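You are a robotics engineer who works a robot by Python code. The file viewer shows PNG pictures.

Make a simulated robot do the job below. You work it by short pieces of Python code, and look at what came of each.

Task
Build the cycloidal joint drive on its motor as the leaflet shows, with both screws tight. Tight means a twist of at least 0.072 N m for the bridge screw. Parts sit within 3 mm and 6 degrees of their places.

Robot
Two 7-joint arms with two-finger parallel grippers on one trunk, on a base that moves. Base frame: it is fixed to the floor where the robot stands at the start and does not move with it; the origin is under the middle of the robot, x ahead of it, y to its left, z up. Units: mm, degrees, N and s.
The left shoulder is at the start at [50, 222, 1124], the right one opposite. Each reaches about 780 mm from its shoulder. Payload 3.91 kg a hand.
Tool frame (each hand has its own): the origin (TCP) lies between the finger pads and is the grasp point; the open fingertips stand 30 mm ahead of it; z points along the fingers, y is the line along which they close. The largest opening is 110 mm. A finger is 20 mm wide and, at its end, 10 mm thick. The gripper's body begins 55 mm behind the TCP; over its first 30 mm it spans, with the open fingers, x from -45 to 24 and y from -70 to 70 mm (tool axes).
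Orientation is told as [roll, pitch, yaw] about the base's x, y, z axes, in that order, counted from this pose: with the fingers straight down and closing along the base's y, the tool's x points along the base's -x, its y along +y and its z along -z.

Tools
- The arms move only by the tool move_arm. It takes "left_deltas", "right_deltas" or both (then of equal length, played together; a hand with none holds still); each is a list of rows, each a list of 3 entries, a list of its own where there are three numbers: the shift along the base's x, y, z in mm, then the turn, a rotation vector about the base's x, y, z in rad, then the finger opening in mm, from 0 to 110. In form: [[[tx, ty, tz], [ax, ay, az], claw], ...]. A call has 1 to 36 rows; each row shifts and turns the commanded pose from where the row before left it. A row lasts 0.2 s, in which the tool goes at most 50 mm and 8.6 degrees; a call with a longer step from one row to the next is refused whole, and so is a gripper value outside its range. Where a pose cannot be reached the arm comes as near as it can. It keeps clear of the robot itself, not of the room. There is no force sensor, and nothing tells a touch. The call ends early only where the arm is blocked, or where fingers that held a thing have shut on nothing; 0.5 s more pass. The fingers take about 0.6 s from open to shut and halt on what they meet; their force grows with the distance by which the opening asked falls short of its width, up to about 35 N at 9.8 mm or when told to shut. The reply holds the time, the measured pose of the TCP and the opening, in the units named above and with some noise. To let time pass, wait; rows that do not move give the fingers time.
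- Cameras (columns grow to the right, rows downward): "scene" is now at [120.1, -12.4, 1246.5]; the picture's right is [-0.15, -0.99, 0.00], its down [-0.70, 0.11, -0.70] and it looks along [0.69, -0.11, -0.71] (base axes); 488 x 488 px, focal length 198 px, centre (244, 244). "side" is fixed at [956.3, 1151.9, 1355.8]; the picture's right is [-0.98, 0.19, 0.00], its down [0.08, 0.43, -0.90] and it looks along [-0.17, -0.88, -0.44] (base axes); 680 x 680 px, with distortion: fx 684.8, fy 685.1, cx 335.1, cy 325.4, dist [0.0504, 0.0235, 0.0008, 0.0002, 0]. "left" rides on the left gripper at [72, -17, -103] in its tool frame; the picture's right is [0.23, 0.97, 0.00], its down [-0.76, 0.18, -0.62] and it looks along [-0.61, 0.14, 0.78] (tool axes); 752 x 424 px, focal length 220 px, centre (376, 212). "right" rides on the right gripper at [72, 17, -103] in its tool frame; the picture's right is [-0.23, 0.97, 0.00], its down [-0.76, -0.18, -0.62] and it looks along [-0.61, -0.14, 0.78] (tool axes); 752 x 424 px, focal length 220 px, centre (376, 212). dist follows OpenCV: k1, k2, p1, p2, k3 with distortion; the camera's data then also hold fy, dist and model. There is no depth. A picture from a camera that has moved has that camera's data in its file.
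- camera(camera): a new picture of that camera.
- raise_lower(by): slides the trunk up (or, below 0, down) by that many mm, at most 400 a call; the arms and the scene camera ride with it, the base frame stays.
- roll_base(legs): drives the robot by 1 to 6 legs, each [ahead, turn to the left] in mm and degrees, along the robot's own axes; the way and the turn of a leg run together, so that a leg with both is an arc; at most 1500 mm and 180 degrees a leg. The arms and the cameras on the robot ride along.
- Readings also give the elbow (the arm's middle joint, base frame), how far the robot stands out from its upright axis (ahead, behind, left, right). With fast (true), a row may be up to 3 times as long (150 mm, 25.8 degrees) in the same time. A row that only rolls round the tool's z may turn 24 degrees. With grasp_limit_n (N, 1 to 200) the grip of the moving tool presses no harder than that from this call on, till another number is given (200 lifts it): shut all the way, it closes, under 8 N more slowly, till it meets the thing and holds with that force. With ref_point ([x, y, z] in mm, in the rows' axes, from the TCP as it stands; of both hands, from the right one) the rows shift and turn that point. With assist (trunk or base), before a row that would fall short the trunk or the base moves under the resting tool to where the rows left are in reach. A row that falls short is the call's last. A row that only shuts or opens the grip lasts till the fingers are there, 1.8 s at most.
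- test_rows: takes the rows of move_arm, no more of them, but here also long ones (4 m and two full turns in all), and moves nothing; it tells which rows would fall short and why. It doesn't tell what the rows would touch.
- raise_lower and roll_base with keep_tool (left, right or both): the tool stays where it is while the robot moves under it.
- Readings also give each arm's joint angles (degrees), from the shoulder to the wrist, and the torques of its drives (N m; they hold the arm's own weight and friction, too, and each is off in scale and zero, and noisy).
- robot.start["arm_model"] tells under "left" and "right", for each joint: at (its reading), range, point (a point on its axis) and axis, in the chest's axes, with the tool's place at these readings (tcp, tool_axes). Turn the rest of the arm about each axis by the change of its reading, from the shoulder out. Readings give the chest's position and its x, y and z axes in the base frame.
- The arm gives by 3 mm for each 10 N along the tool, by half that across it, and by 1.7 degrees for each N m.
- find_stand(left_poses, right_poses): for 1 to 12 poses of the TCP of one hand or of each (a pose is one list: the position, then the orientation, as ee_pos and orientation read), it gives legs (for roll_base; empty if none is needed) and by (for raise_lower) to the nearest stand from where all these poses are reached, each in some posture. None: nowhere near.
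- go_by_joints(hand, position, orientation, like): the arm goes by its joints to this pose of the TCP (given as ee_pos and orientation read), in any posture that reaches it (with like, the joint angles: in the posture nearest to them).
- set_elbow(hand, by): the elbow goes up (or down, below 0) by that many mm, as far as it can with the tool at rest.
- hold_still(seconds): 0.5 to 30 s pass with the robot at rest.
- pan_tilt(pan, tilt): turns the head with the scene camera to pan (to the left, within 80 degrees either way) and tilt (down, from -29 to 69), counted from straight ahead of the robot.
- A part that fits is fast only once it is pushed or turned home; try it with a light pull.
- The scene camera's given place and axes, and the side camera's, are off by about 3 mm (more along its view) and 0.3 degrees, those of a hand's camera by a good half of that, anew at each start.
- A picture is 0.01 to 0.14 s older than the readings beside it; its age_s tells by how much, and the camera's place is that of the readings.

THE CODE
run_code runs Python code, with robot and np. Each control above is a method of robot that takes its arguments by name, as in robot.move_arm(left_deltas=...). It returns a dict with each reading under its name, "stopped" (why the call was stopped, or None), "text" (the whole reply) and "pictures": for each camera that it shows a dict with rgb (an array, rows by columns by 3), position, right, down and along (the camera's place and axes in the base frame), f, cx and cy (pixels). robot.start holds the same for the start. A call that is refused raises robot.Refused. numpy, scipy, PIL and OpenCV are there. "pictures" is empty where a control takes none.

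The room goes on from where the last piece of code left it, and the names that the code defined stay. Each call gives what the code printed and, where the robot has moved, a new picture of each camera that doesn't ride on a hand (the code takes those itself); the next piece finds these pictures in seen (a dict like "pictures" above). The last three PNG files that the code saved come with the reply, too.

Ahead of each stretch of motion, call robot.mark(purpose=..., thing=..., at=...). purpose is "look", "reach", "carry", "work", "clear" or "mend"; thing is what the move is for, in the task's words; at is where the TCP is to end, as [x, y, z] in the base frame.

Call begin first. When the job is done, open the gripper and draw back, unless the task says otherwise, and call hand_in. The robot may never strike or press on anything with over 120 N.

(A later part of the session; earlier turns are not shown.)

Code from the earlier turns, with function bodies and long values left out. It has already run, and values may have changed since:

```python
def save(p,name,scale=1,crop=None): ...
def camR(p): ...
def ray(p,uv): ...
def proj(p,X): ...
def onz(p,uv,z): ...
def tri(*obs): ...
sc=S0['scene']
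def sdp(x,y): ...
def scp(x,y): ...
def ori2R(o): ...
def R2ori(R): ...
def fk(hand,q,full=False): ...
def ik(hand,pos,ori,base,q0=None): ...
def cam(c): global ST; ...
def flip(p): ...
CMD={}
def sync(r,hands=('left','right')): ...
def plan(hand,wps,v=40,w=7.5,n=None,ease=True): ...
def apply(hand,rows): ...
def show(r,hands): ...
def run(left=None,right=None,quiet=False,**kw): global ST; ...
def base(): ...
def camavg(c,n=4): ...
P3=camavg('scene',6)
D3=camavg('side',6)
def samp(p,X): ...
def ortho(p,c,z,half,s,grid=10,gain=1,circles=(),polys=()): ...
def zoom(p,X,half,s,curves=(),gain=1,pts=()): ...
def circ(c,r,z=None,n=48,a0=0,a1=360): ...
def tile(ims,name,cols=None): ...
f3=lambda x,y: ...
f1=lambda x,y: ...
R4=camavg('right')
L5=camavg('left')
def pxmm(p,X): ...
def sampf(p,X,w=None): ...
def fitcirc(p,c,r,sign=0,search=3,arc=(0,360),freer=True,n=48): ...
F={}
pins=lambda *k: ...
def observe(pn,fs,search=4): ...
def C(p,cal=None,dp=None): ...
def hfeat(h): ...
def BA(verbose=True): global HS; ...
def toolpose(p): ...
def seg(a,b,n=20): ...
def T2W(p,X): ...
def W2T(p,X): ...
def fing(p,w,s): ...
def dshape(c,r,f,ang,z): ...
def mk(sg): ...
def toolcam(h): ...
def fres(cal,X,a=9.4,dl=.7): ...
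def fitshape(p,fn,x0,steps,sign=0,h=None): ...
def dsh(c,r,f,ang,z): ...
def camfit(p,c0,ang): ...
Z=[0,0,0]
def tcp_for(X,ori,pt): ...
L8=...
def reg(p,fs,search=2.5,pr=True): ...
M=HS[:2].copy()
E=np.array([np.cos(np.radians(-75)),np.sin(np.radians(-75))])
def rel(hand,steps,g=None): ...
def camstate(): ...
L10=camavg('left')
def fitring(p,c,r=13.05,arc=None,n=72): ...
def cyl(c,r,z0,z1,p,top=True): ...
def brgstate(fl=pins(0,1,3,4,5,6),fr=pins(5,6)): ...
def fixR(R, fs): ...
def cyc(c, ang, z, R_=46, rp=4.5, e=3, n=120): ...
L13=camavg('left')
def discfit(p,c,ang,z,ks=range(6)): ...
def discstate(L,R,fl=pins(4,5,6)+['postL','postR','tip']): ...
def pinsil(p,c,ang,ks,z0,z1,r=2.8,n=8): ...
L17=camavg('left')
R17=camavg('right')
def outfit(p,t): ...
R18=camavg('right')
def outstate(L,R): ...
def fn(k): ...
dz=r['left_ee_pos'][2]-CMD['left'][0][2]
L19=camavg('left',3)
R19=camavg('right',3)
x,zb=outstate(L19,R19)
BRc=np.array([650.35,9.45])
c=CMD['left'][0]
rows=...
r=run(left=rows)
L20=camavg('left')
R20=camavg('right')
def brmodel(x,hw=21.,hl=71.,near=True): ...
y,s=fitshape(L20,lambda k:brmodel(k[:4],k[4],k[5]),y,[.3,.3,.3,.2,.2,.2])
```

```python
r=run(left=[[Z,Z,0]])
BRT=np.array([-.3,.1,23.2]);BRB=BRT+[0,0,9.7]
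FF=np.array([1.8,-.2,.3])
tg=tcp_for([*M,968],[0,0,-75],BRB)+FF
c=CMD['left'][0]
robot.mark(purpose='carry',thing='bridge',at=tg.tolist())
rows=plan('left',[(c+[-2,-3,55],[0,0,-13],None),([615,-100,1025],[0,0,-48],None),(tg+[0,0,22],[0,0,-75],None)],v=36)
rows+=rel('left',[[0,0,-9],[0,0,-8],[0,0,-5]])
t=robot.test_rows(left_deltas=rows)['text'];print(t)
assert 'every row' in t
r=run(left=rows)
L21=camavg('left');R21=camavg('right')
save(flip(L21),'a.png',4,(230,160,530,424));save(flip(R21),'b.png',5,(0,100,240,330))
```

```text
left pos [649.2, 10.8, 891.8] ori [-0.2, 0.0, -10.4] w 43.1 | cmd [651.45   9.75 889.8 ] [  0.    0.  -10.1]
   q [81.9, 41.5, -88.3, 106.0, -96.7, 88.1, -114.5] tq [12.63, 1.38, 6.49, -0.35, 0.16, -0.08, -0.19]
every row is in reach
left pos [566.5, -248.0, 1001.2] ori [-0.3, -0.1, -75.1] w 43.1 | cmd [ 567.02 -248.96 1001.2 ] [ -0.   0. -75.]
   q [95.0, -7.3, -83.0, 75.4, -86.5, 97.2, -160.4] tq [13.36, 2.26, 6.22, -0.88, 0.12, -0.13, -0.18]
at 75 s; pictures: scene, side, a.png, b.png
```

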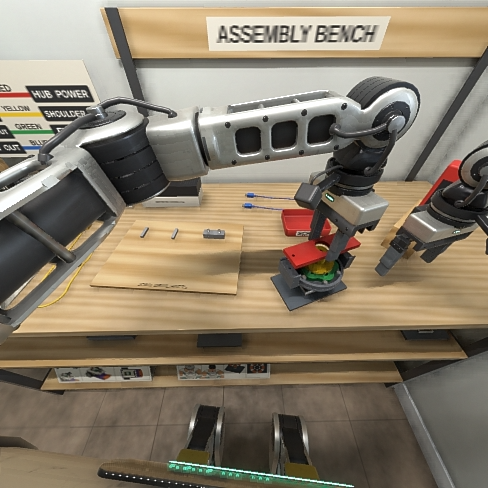

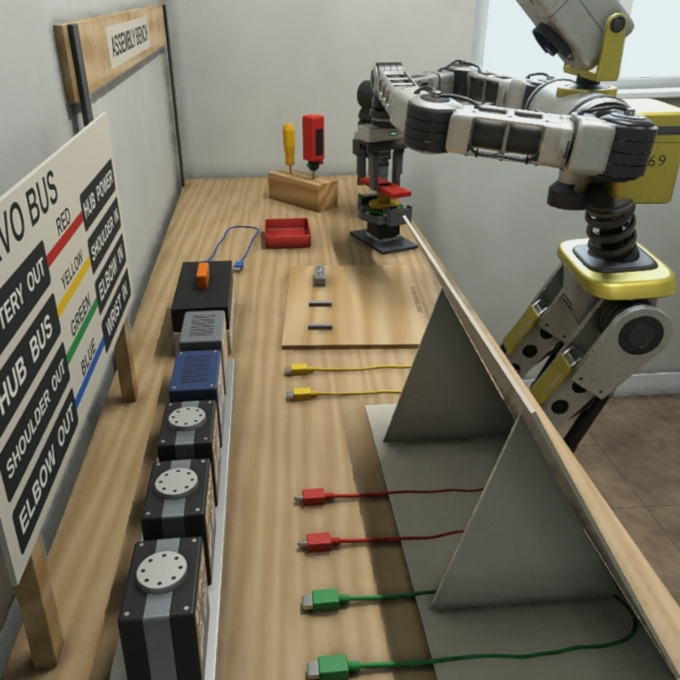

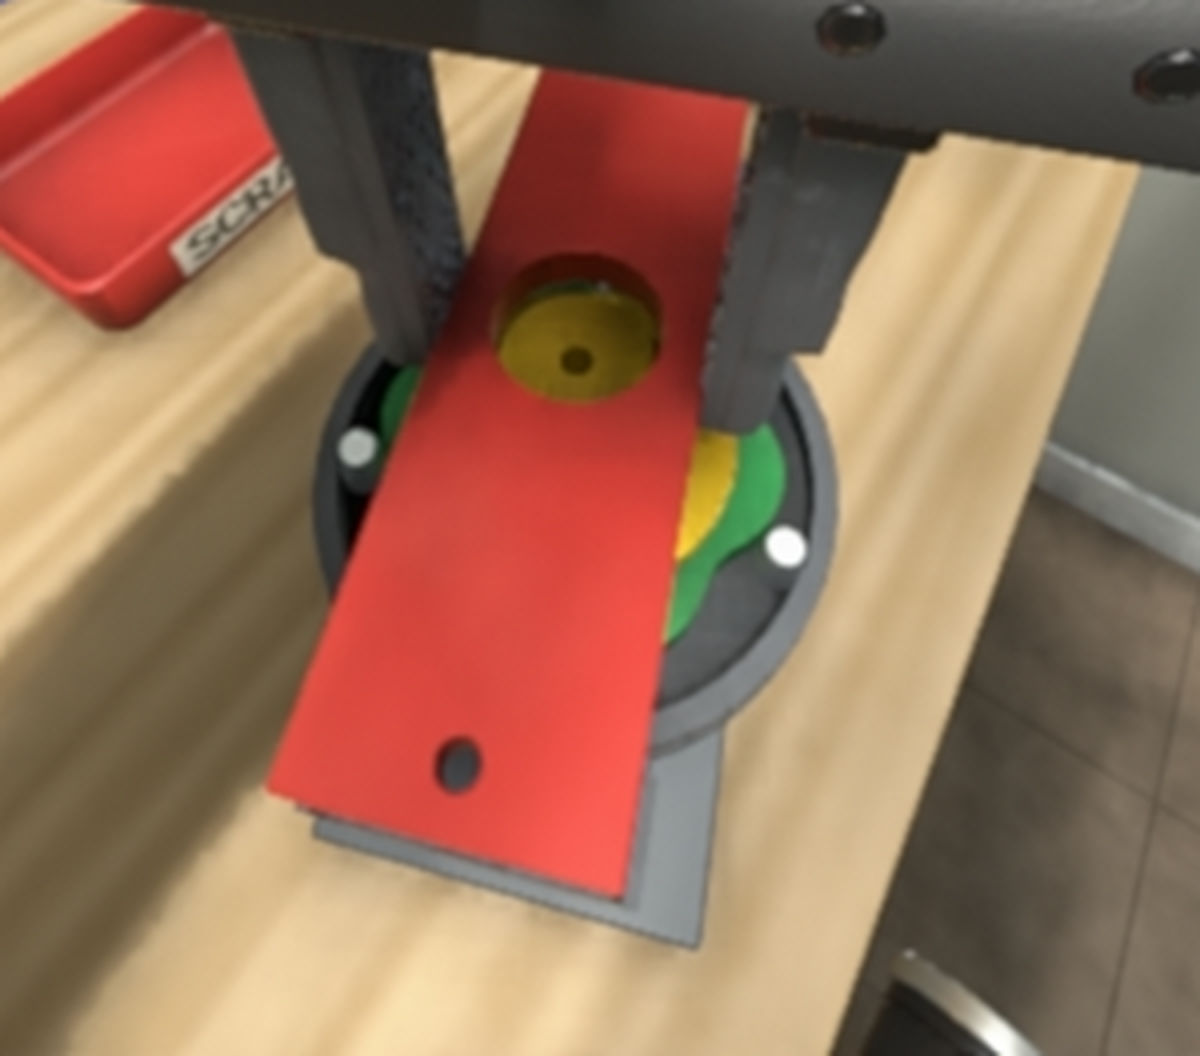

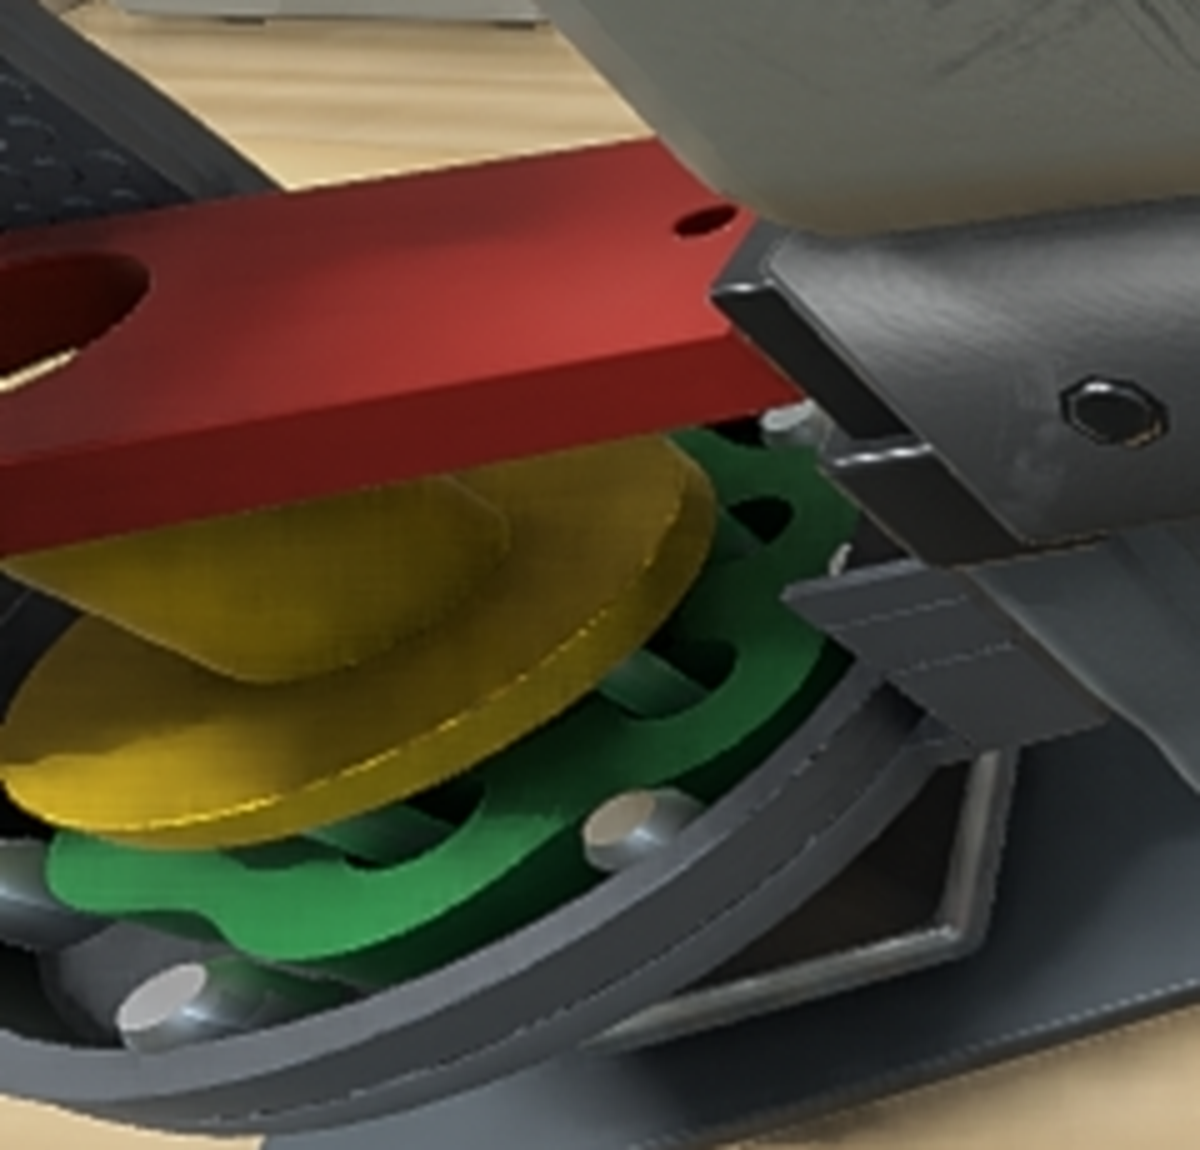

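```python
c,_,_=fitcirc(R20,[*M,963.8],2.6,-1,2);print('hub hole in R20',c,c[:2]-M)
F['hubH']=[np.r_[M,963.8],2.6,-1]
def brstate(L,R):
    reg(L,['pin2','pin5','hubH']);fixR(R,pins(5,6))
    t=T2W(L,BRT)
    y,s=fitshape(L,lambda k:brmodel([k[0],k[1],t[2],k[2]],21.78,71.65),[t[0],t[1],-75],[.3,.3,.2]);print('L',y,y[:2]-M,t[2],W2T(L,[*y[:2],t[2]]),R2ori(toolpose(L)[1]))
    h=np.r_[y[:2]+63.95*np.array([np.cos(np.radians(y[2])),np.sin(np.radians(y[2]))]),t[2]]
    c,rr_,_=fitcirc(R,h,2.8,-1,3);print('far hole pred',h,'seen',c,c-h)
    tile([zoom(L,t-20*np.r_[E,0],110,4,[brmodel([*y[:2],t[2],y[2]],21.78,71.65)[0]]),zoom(R,h,70,6,[circ(h,2.8)])],'a.png')
brstate(L21,R21)
```

```text
hub hole in R20 [ 566.13 -247.46  963.8 ] [0.74 1.56]
reg left [-0.97  0.25  0.22 -0.04  0.04  0.02] [0.05 0.16 0.22]
fixR [ 0.05  0.02 -0.11 -0.   -0.   -0.  ] [0.04 0.05]
L [ 565.22 -249.    -74.79] [-0.17  0.02] 977.190774253959 [-0.43  0.22 23.2 ] [ -0.3   -0.2  -75.08]
far hole pred [ 582.   -310.71  977.19] seen [ 582.37 -310.61  977.19] [0.38 0.1  0.  ]
at 75 s; pictures: a.png
```

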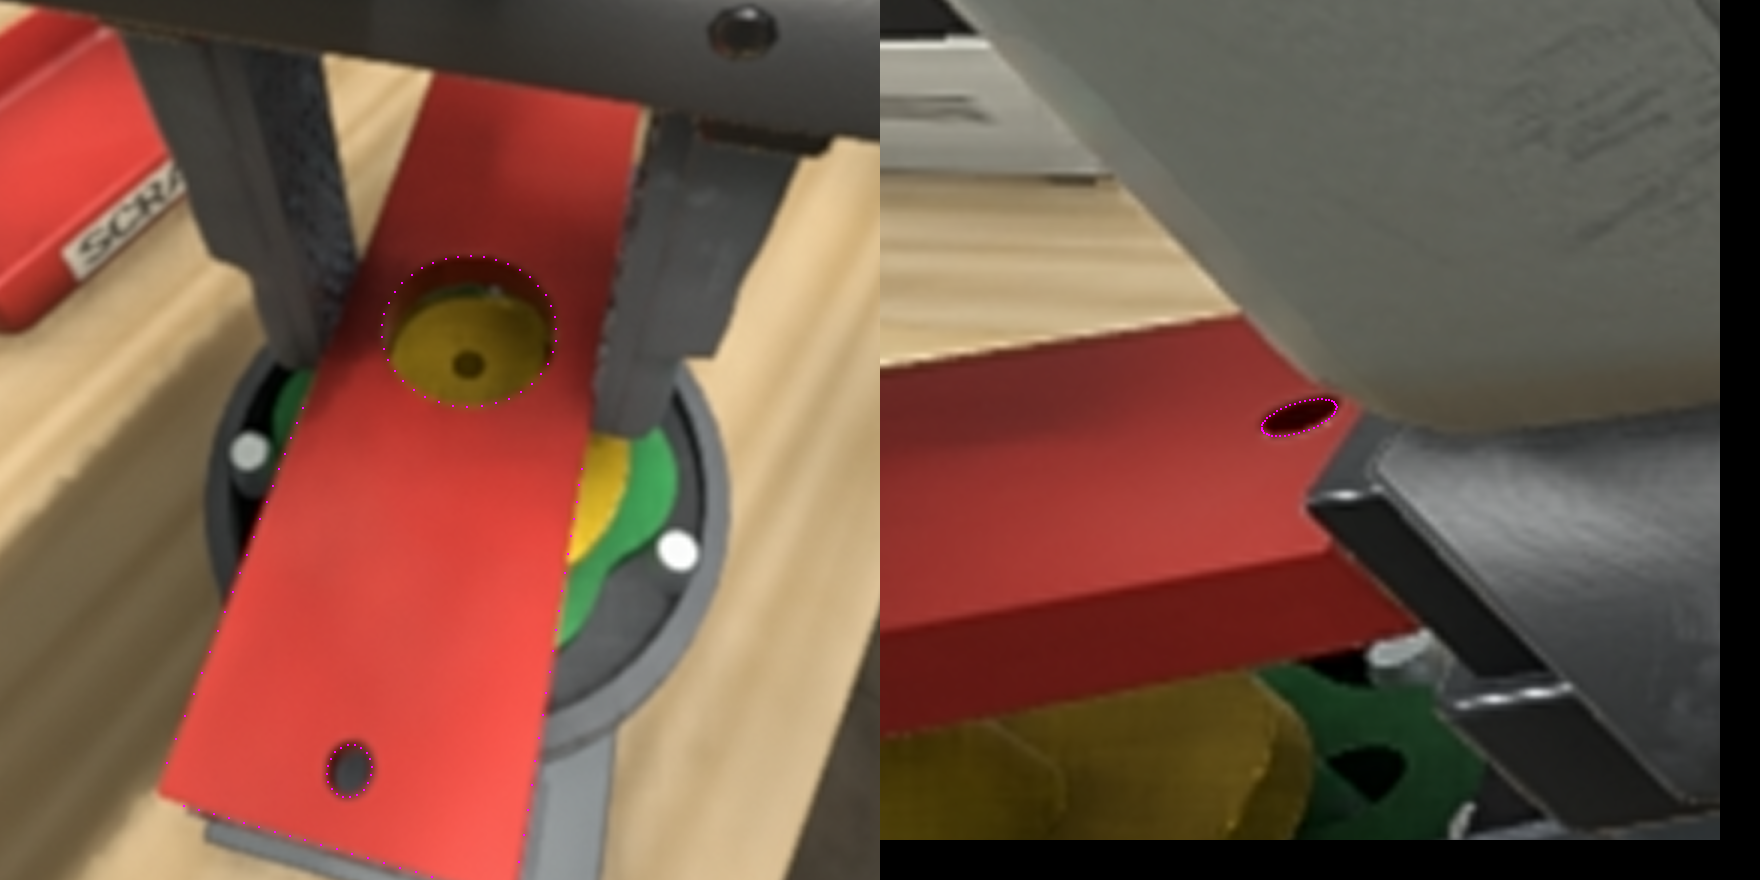

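```python
F['hubH'][0][2]=964.4
robot.mark(purpose='work',thing='bridge',at=[565.3,-248.7,972.7])
r=run(left=rel('left',[[.1,0,-2,0,0,-.25],[0,0,-2],[0,0,-2],[0,0,-3]]))
if r['left_ee_pos'][2]-CMD['left'][0][2]<2.2 and r['left_joint torques'][0]>12.3:
    r=run(left=rel('left',[[0,0,-5],[0,0,-5],[0,0,-3.5],[0,0,-3],[0,0,-2.5],[0,0,-2.3]]))
L22=camavg('left',3);R22=camavg('right',3);brstate(L22,R22)
```

```text
left pos [566.0, -249.0, 991.3] ori [-0.2, 0.0, -75.5] w 43.1 | cmd [ 567.12 -248.96  992.2 ] [ -0.     0.   -75.25]
   q [94.1, -7.1, -83.8, 75.7, -87.2, 96.4, -160.9] tq [13.17, 2.06, 6.24, -0.98, 0.07, -0.19, -0.16]
left pos [567.4, -248.9, 972.7] ori [-0.1, 0.0, -75.4] w 43.1 | cmd [ 567.12 -248.96  970.9 ] [ -0.     0.   -75.25]
   q [92.4, -7.0, -85.3, 76.3, -88.5, 94.8, -160.5] tq [12.72, 1.68, 5.31, -0.61, 0.09, -0.24, -0.23]
reg left [-1.05 -0.39  0.04 -0.02 -0.04  0.02] [0.12 0.1  0.18]
fixR [ 0.02  0.24 -0.04 -0.   -0.    0.  ] [0.16 0.58]
L [ 565.52 -249.    -75.06] [0.12 0.02] 949.5537265472379 [-0.5  0.3 23.2] [ -0.16   0.03 -75.4 ]
far hole pred [ 582.   -310.79  949.55] seen [ 579.23 -310.34  949.55] [-2.77  0.45  0.  ]
at 78 s; pictures: scene, side, a.png
```

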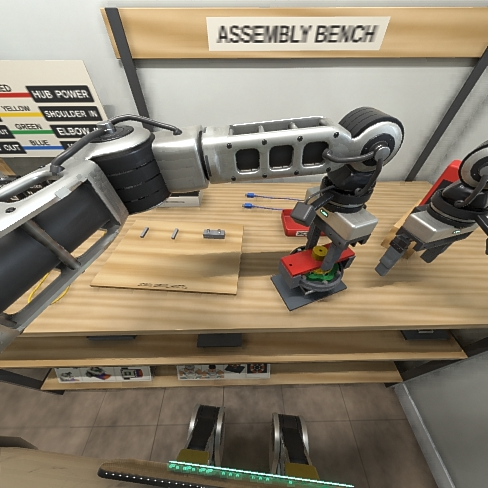

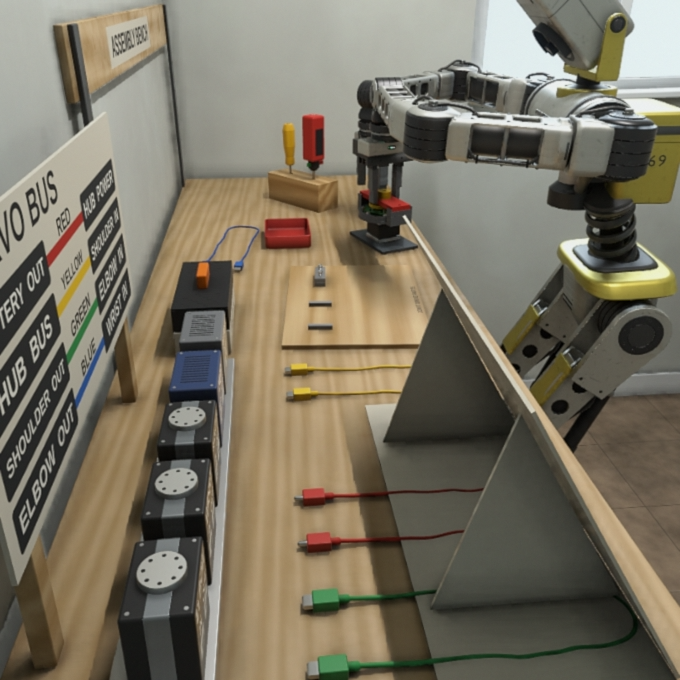

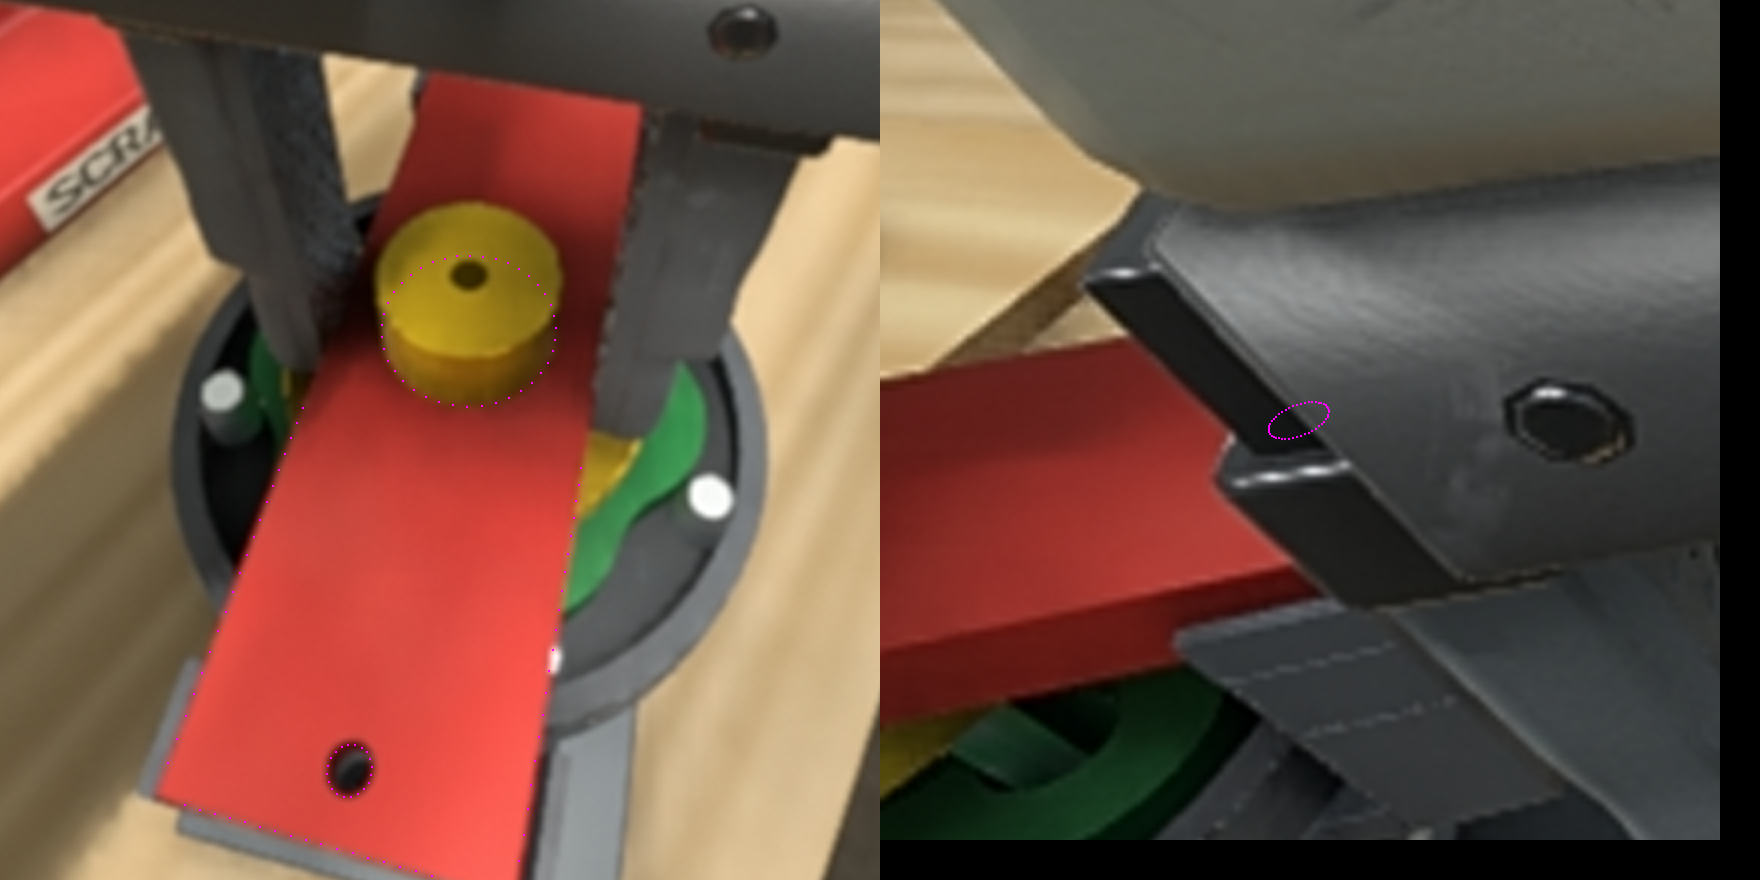

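```python
DR=np.array([672,-564,1010.])
tile([zoom(R4,DR+[0,0,-20],90,5),zoom(P3,DR,50,9),zoom(D3,DR+[20,0,0],56,8),zoom(sc,DR,45,10)],'a.png',2)
save(flip(L22),'b.png',2)
SC=np.array([747,-36,881.])
tile([ortho(q_,SC,881,26,10,5) for q_ in (L13,L17,L10,L8,R4,L5)],'c.png',3)
```

```text
at 78 s; pictures: a.png, b.png, c.png
```

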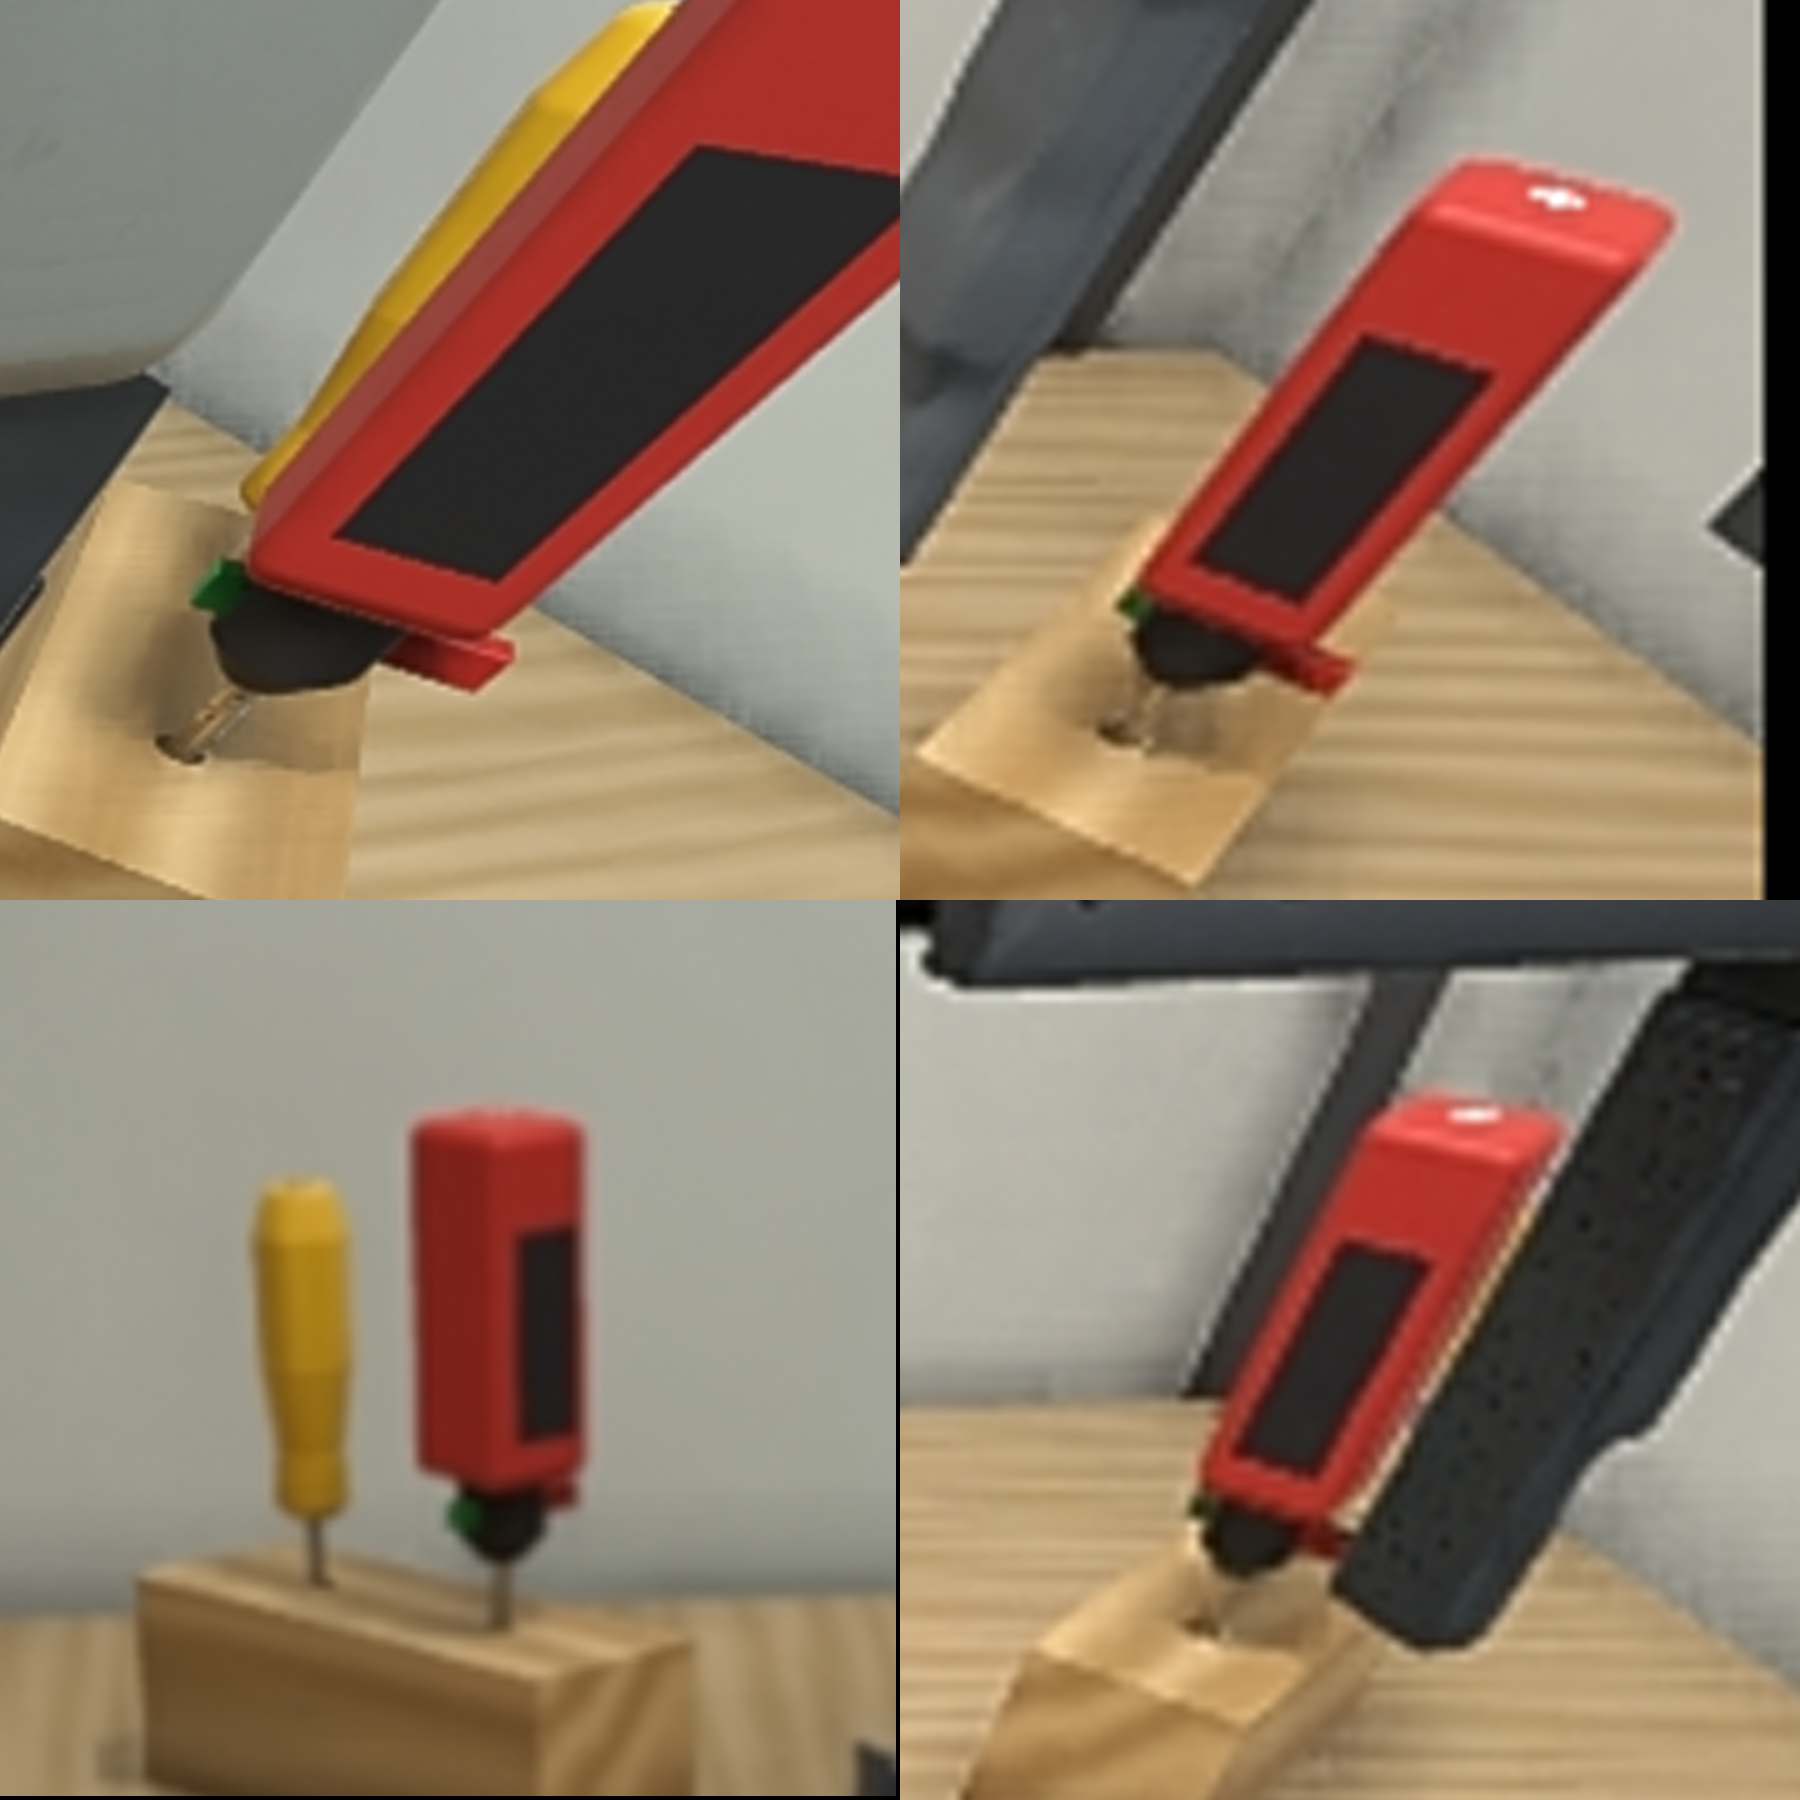

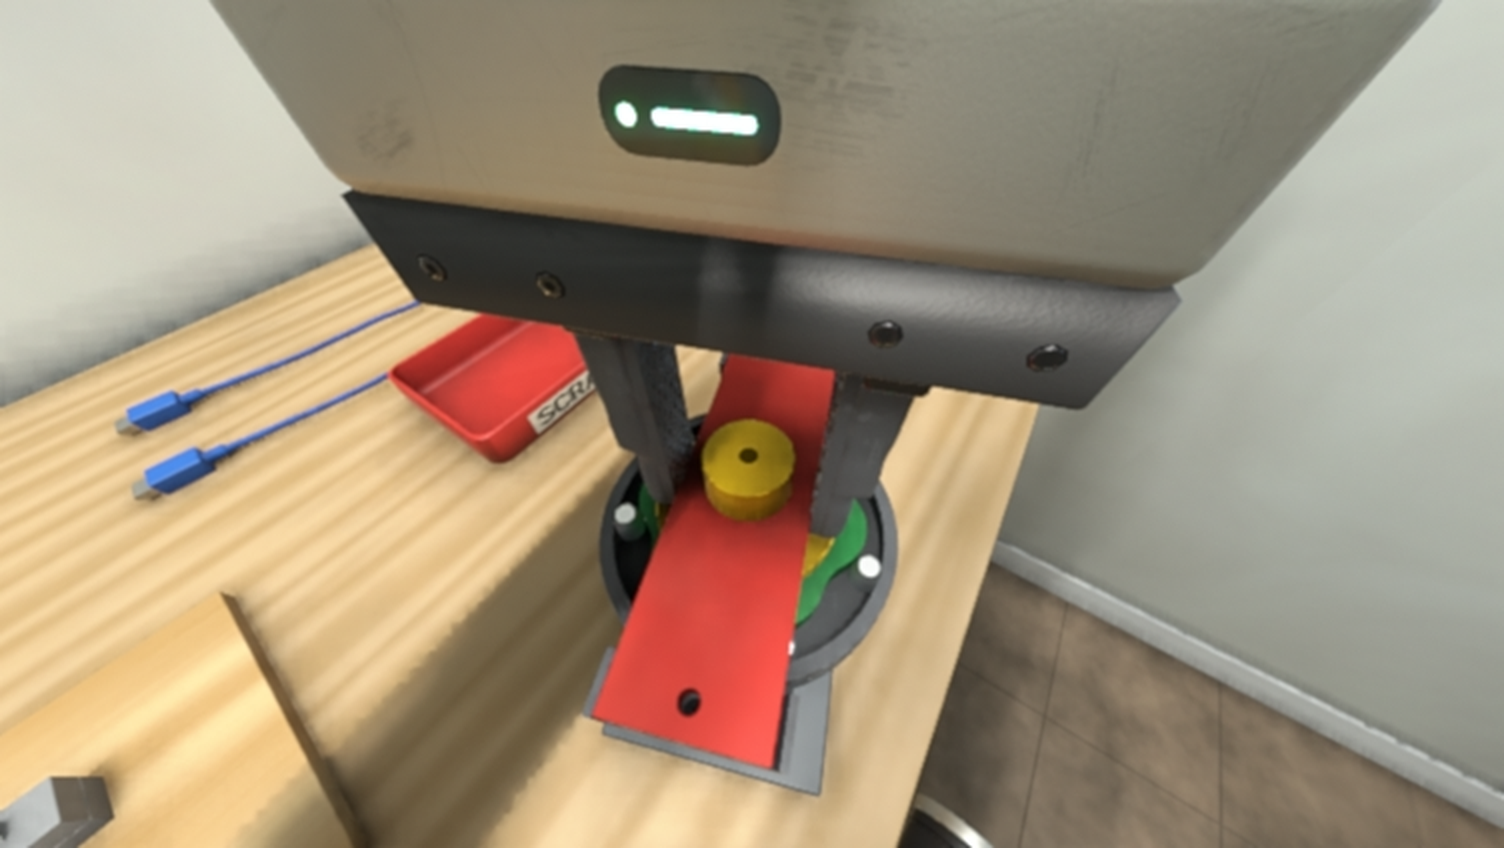

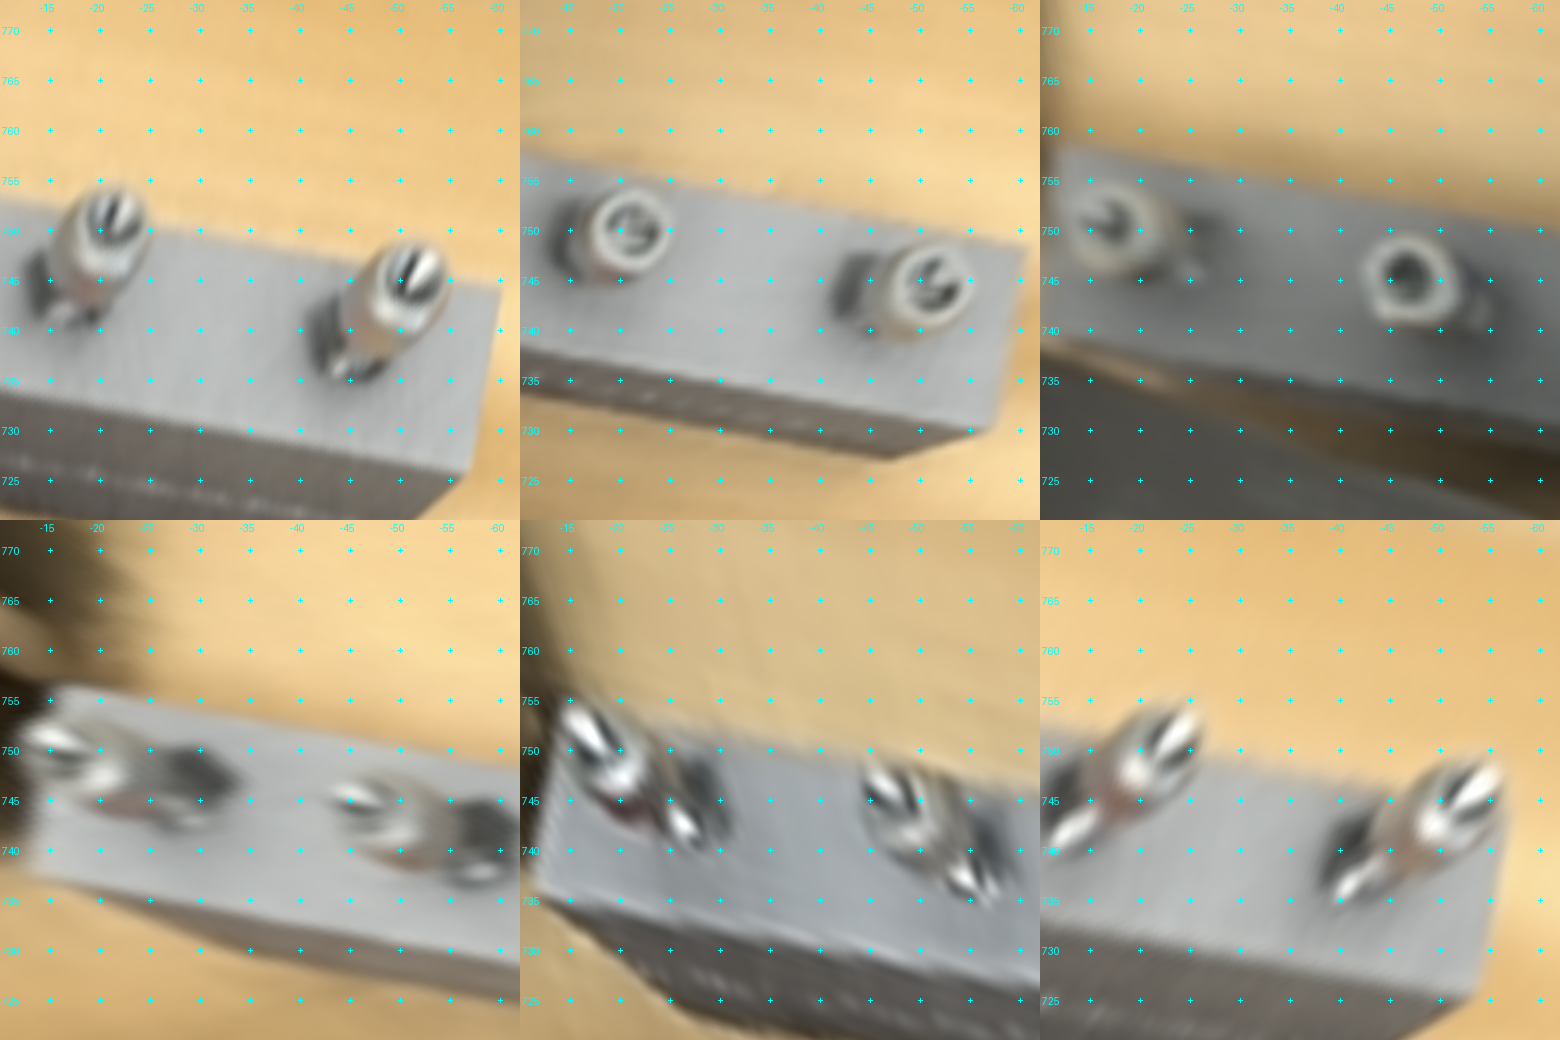

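```python
L10['dp']=np.array([-1.04,-1.12,0,0,0,0]);L17['dp']=np.array([-.3,.1,.4,0,0,0])
def triO(lst,z): return tri(*[(C(q_),proj(C(q_),[*xy,z])) for q_,xy in lst])
S1,e=triO([(L13,(750.8,-21.2)),(L17,(749.8,-21.3)),(L10,(749.6,-18.1)),(L8,(750,-17.2)),(R4,(750.8,-18))],881);print(S1,e)
S2,e=triO([(L13,(745.2,-51.2)),(L17,(744.3,-51.2)),(L10,(744.4,-48.1)),(L8,(744.5,-47)),(R4,(745.5,-48))],881);print(S2,e)
print('block corner',triO([(L13,(725.7,-56.5)),(L17,(729.7,-57.2)),(L5,(725.2,-53.5))],881))
HR=np.r_[F['postR'][0][:2],949.55];HL=np.r_[F['postL'][0][:2],949.55];print(HR,HL)
print(ik('left',[*HR[:2],985],[0,0,-35],base()),ik('left',[*HR[:2],1020],[0,0,-35],base()))
robot.mark(purpose='clear',thing='bridge',at=[565,-249,1010])
r=run(left=[[Z,Z,56]],quiet=True)
robot.mark(purpose='reach',thing='first bridge screw',at=[*S2[:2],920])
c=CMD['left'][0]
rows=plan('left',[(c+[0,0,38],[0,0,-73],56),([650,-160,1005],[0,0,-45],36),(np.r_[S2[:2],940]+[1.4,.1,0],[0,0,-20],22)],v=36)+rel('left',[[0,0,-12],[0,0,-7]],22)
r=run(left=rows)
L23=camavg('left')
def headfit(p,c,s=2):
    c,rr_,sc_=fitcirc(p,c,2.6,-1,s);return c,rr_
c,rr_=headfit(L23,S2);print(c,rr_,W2T(L23,c),toolpose(L23)[0])
tile([ortho(L23,S2,S2[2],12,25,5,circles=[(*c[:2],rr_),(*c[:2],4)]),zoom(L23,S2,50,6)],'a.png')
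```

```text
[748.82 -20.13 883.16] [[-0.2, -0.1], [0.1, -0.3], [-0.1, -0.1], [-0.2, -0.1], [0.2, -0.0]]
[743.51 -49.7  883.1 ] [[-0.2, 0.1], [0.0, -0.2], [0.1, -0.1], [-0.3, -0.3], [0.3, -0.1]]
block corner (array([731.16, -62.56, 873.7 ]), [[-0.7, -0.3], [-0.1, -0.3], [0.6, 0.3]])
[ 581.96 -310.75  949.55] [ 548.83 -187.29  949.55]
(array([ 100.69,  -21.89,  -94.52,   50.52,  -76.95,   89.79, -131.61]), np.float64(0.019492730488849048)) (array([ 105.76,  -22.59,  -94.54,   48.09,  -72.11,   91.91, -133.2 ]), np.float64(0.022038035280873003))
left pos [742.1, -51.7, 921.0] ori [0.0, 0.1, -20.1] w 22.0 | cmd [744.91 -49.6  921.  ] [  0.   0. -20.]
   q [87.0, 23.3, -87.6, 74.0, -93.0, 90.5, -138.0] tq [15.42, 1.18, 6.09, -0.42, 0.11, -0.13, -0.17]
[743.54 -50.65 883.1 ] 2.592784352839746 [-0.05  1.77 38.47] [742.9  -52.32 921.56]
at 82 s; pictures: scene, side, a.png
```

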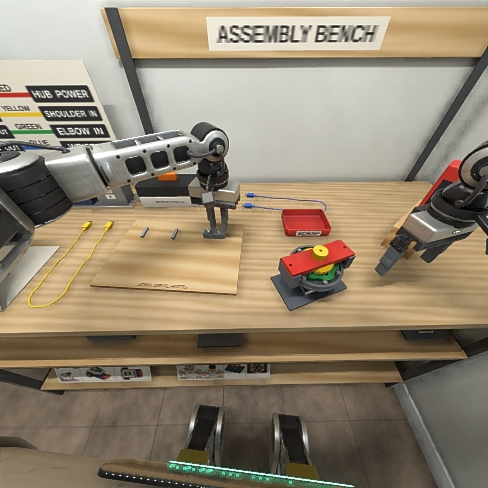

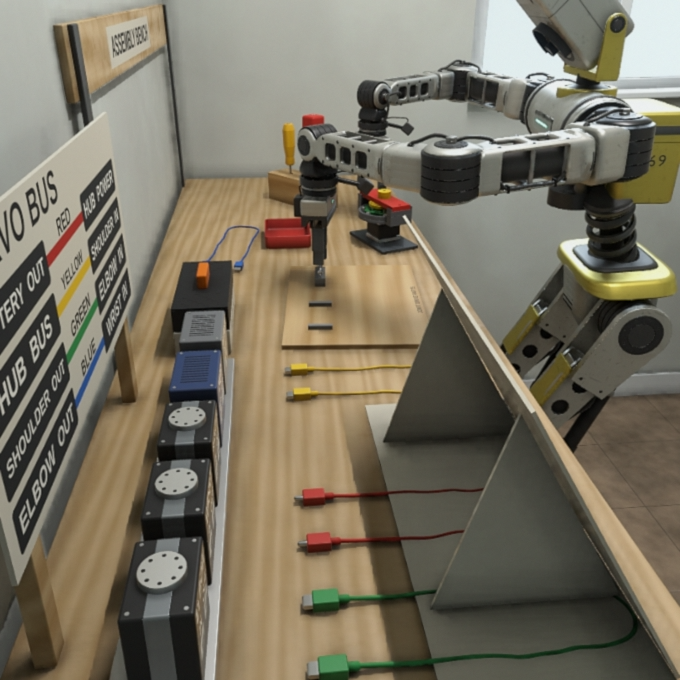

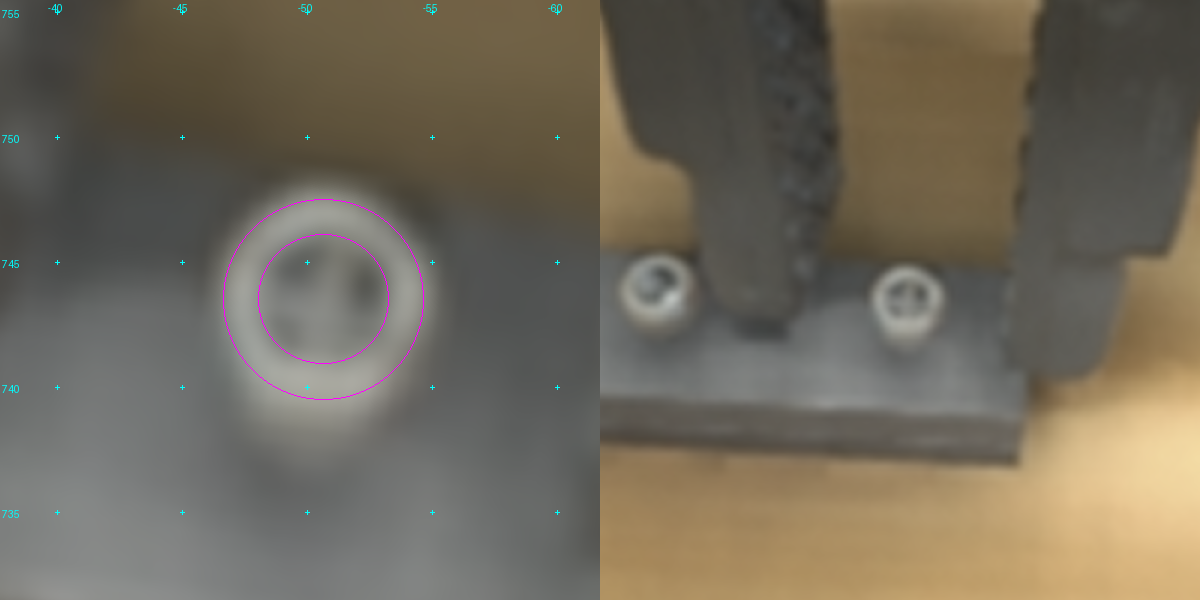

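```python
robot.mark(purpose='reach',thing='first bridge screw',at=[*S2[:2],907.3])
r=run(left=rel('left',[[.5,1.2,-5],[0,.2,-6],[0,0,-3.2]],19))
L24=camavg('left',3);c,rr_=headfit(L24,T2W(L24,[0,0,24.2]));print(c,rr_,W2T(L24,c),toolpose(L24)[0])
tile([ortho(L24,c,c[2],12,25,5,circles=[(*c[:2],rr_),(*c[:2],4)]),zoom(L24,S2,50,6)],'a.png')
c0=CMD['left'][0]
rows=plan('left',[(c0+[0,0,35],None,None),([670,-170,1012],[0,0,-28],None),([*HR[:2],1020],[0,0,-35],None),([*HR[:2],980],[0,0,-35],None)],v=36)
print(robot.test_rows(left_deltas=rows)['text'])
```

```text
left pos [743.4, -48.8, 907.9] ori [0.0, 0.1, -20.1] w 18.8 | cmd [745.41 -48.2  906.8 ] [  0.   0. -20.]
   q [85.6, 23.6, -88.2, 74.0, -93.9, 89.1, -138.2] tq [15.44, 0.7, 6.16, -0.84, 0.09, -0.15, -0.16]
[743.05 -49.48 882.79] 2.5651870976281423 [-0.52 -0.35 24.2 ] [742.71 -48.99 906.99]
every row is in reach
at 82 s; pictures: scene, side, a.png
```

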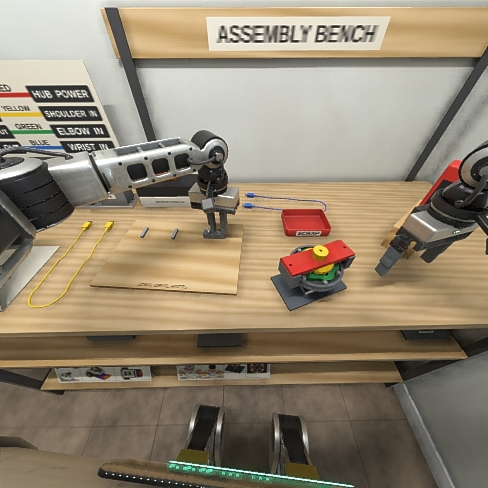

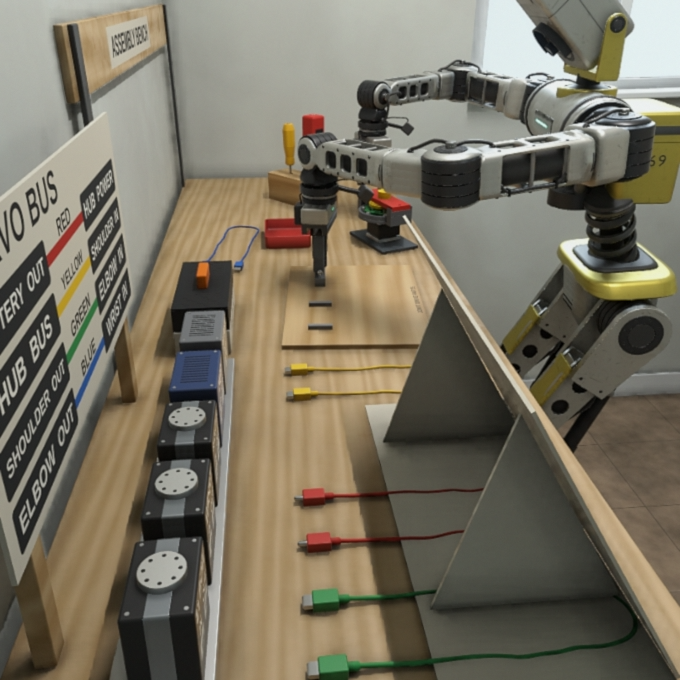

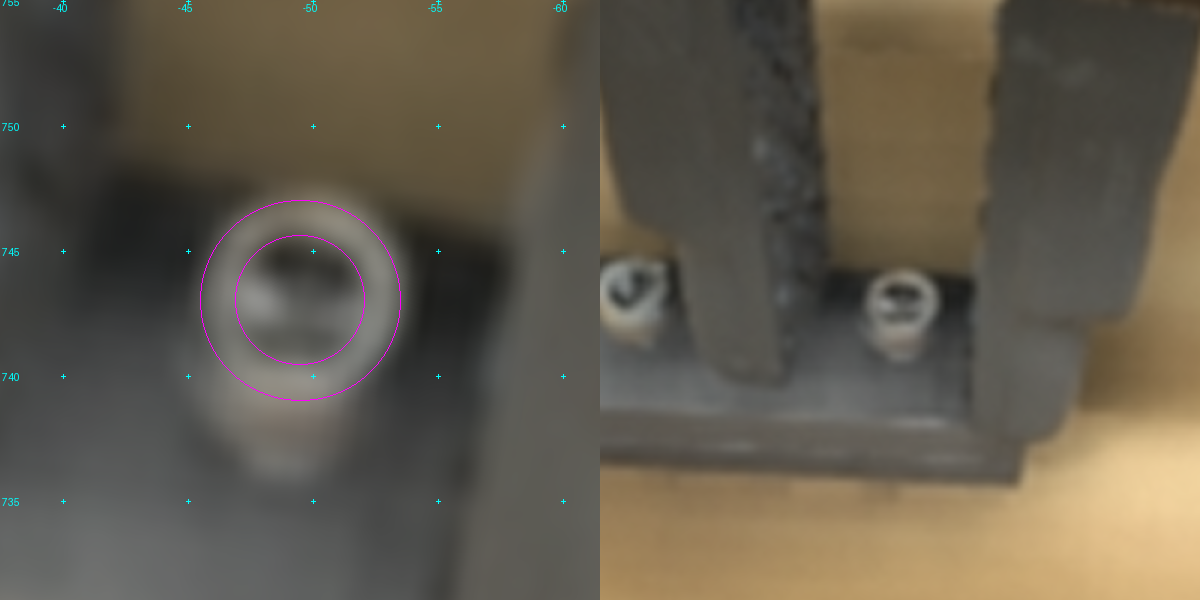

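```python
r=run(left=[[Z,Z,0]],grasp_limit_n=14)
robot.mark(purpose='carry',thing='first bridge screw',at=[*HL[:2],985])
r=run(left=rel('left',[[0,0,4],[-.5,0,9],[-.5,0,12]]))
L25=camavg('left');R25=camavg('right');fixR(R25,pins(5,6))
h=T2W(L25,[-.5,0,24.1]);print(h)
pts=[h,h-[0,0,4],h-[0,0,20]]
tile([zoom(L25,h,25,12,pts=pts,gain=1.3),zoom(R25,h-[0,0,10],25,12,pts=pts)],'a.png')
```

```text
left pos [743.4, -48.8, 908.2] ori [0.0, 0.1, -20.1] w 7.8 | cmd [745.41 -48.2  906.8 ] [  0.   0. -20.]
   q [85.6, 23.6, -88.2, 74.0, -93.9, 89.1, -138.2] tq [15.78, 1.07, 6.07, -0.46, 0.22, -0.06, -0.18]
left pos [743.3, -47.8, 931.0] ori [0.0, 0.0, -20.1] w 7.8 | cmd [744.41 -48.2  931.8 ] [  0.   0. -20.]
   q [87.8, 23.7, -87.1, 74.5, -92.5, 91.5, -138.0] tq [15.92, 1.36, 6.34, -0.74, 0.2, -0.01, -0.2]
fixR [-0.04  0.05 -0.02  0.    0.    0.  ] [0.02 0.03]
[743.14 -49.77 907.44]
at 84 s; pictures: scene, side, a.png
```

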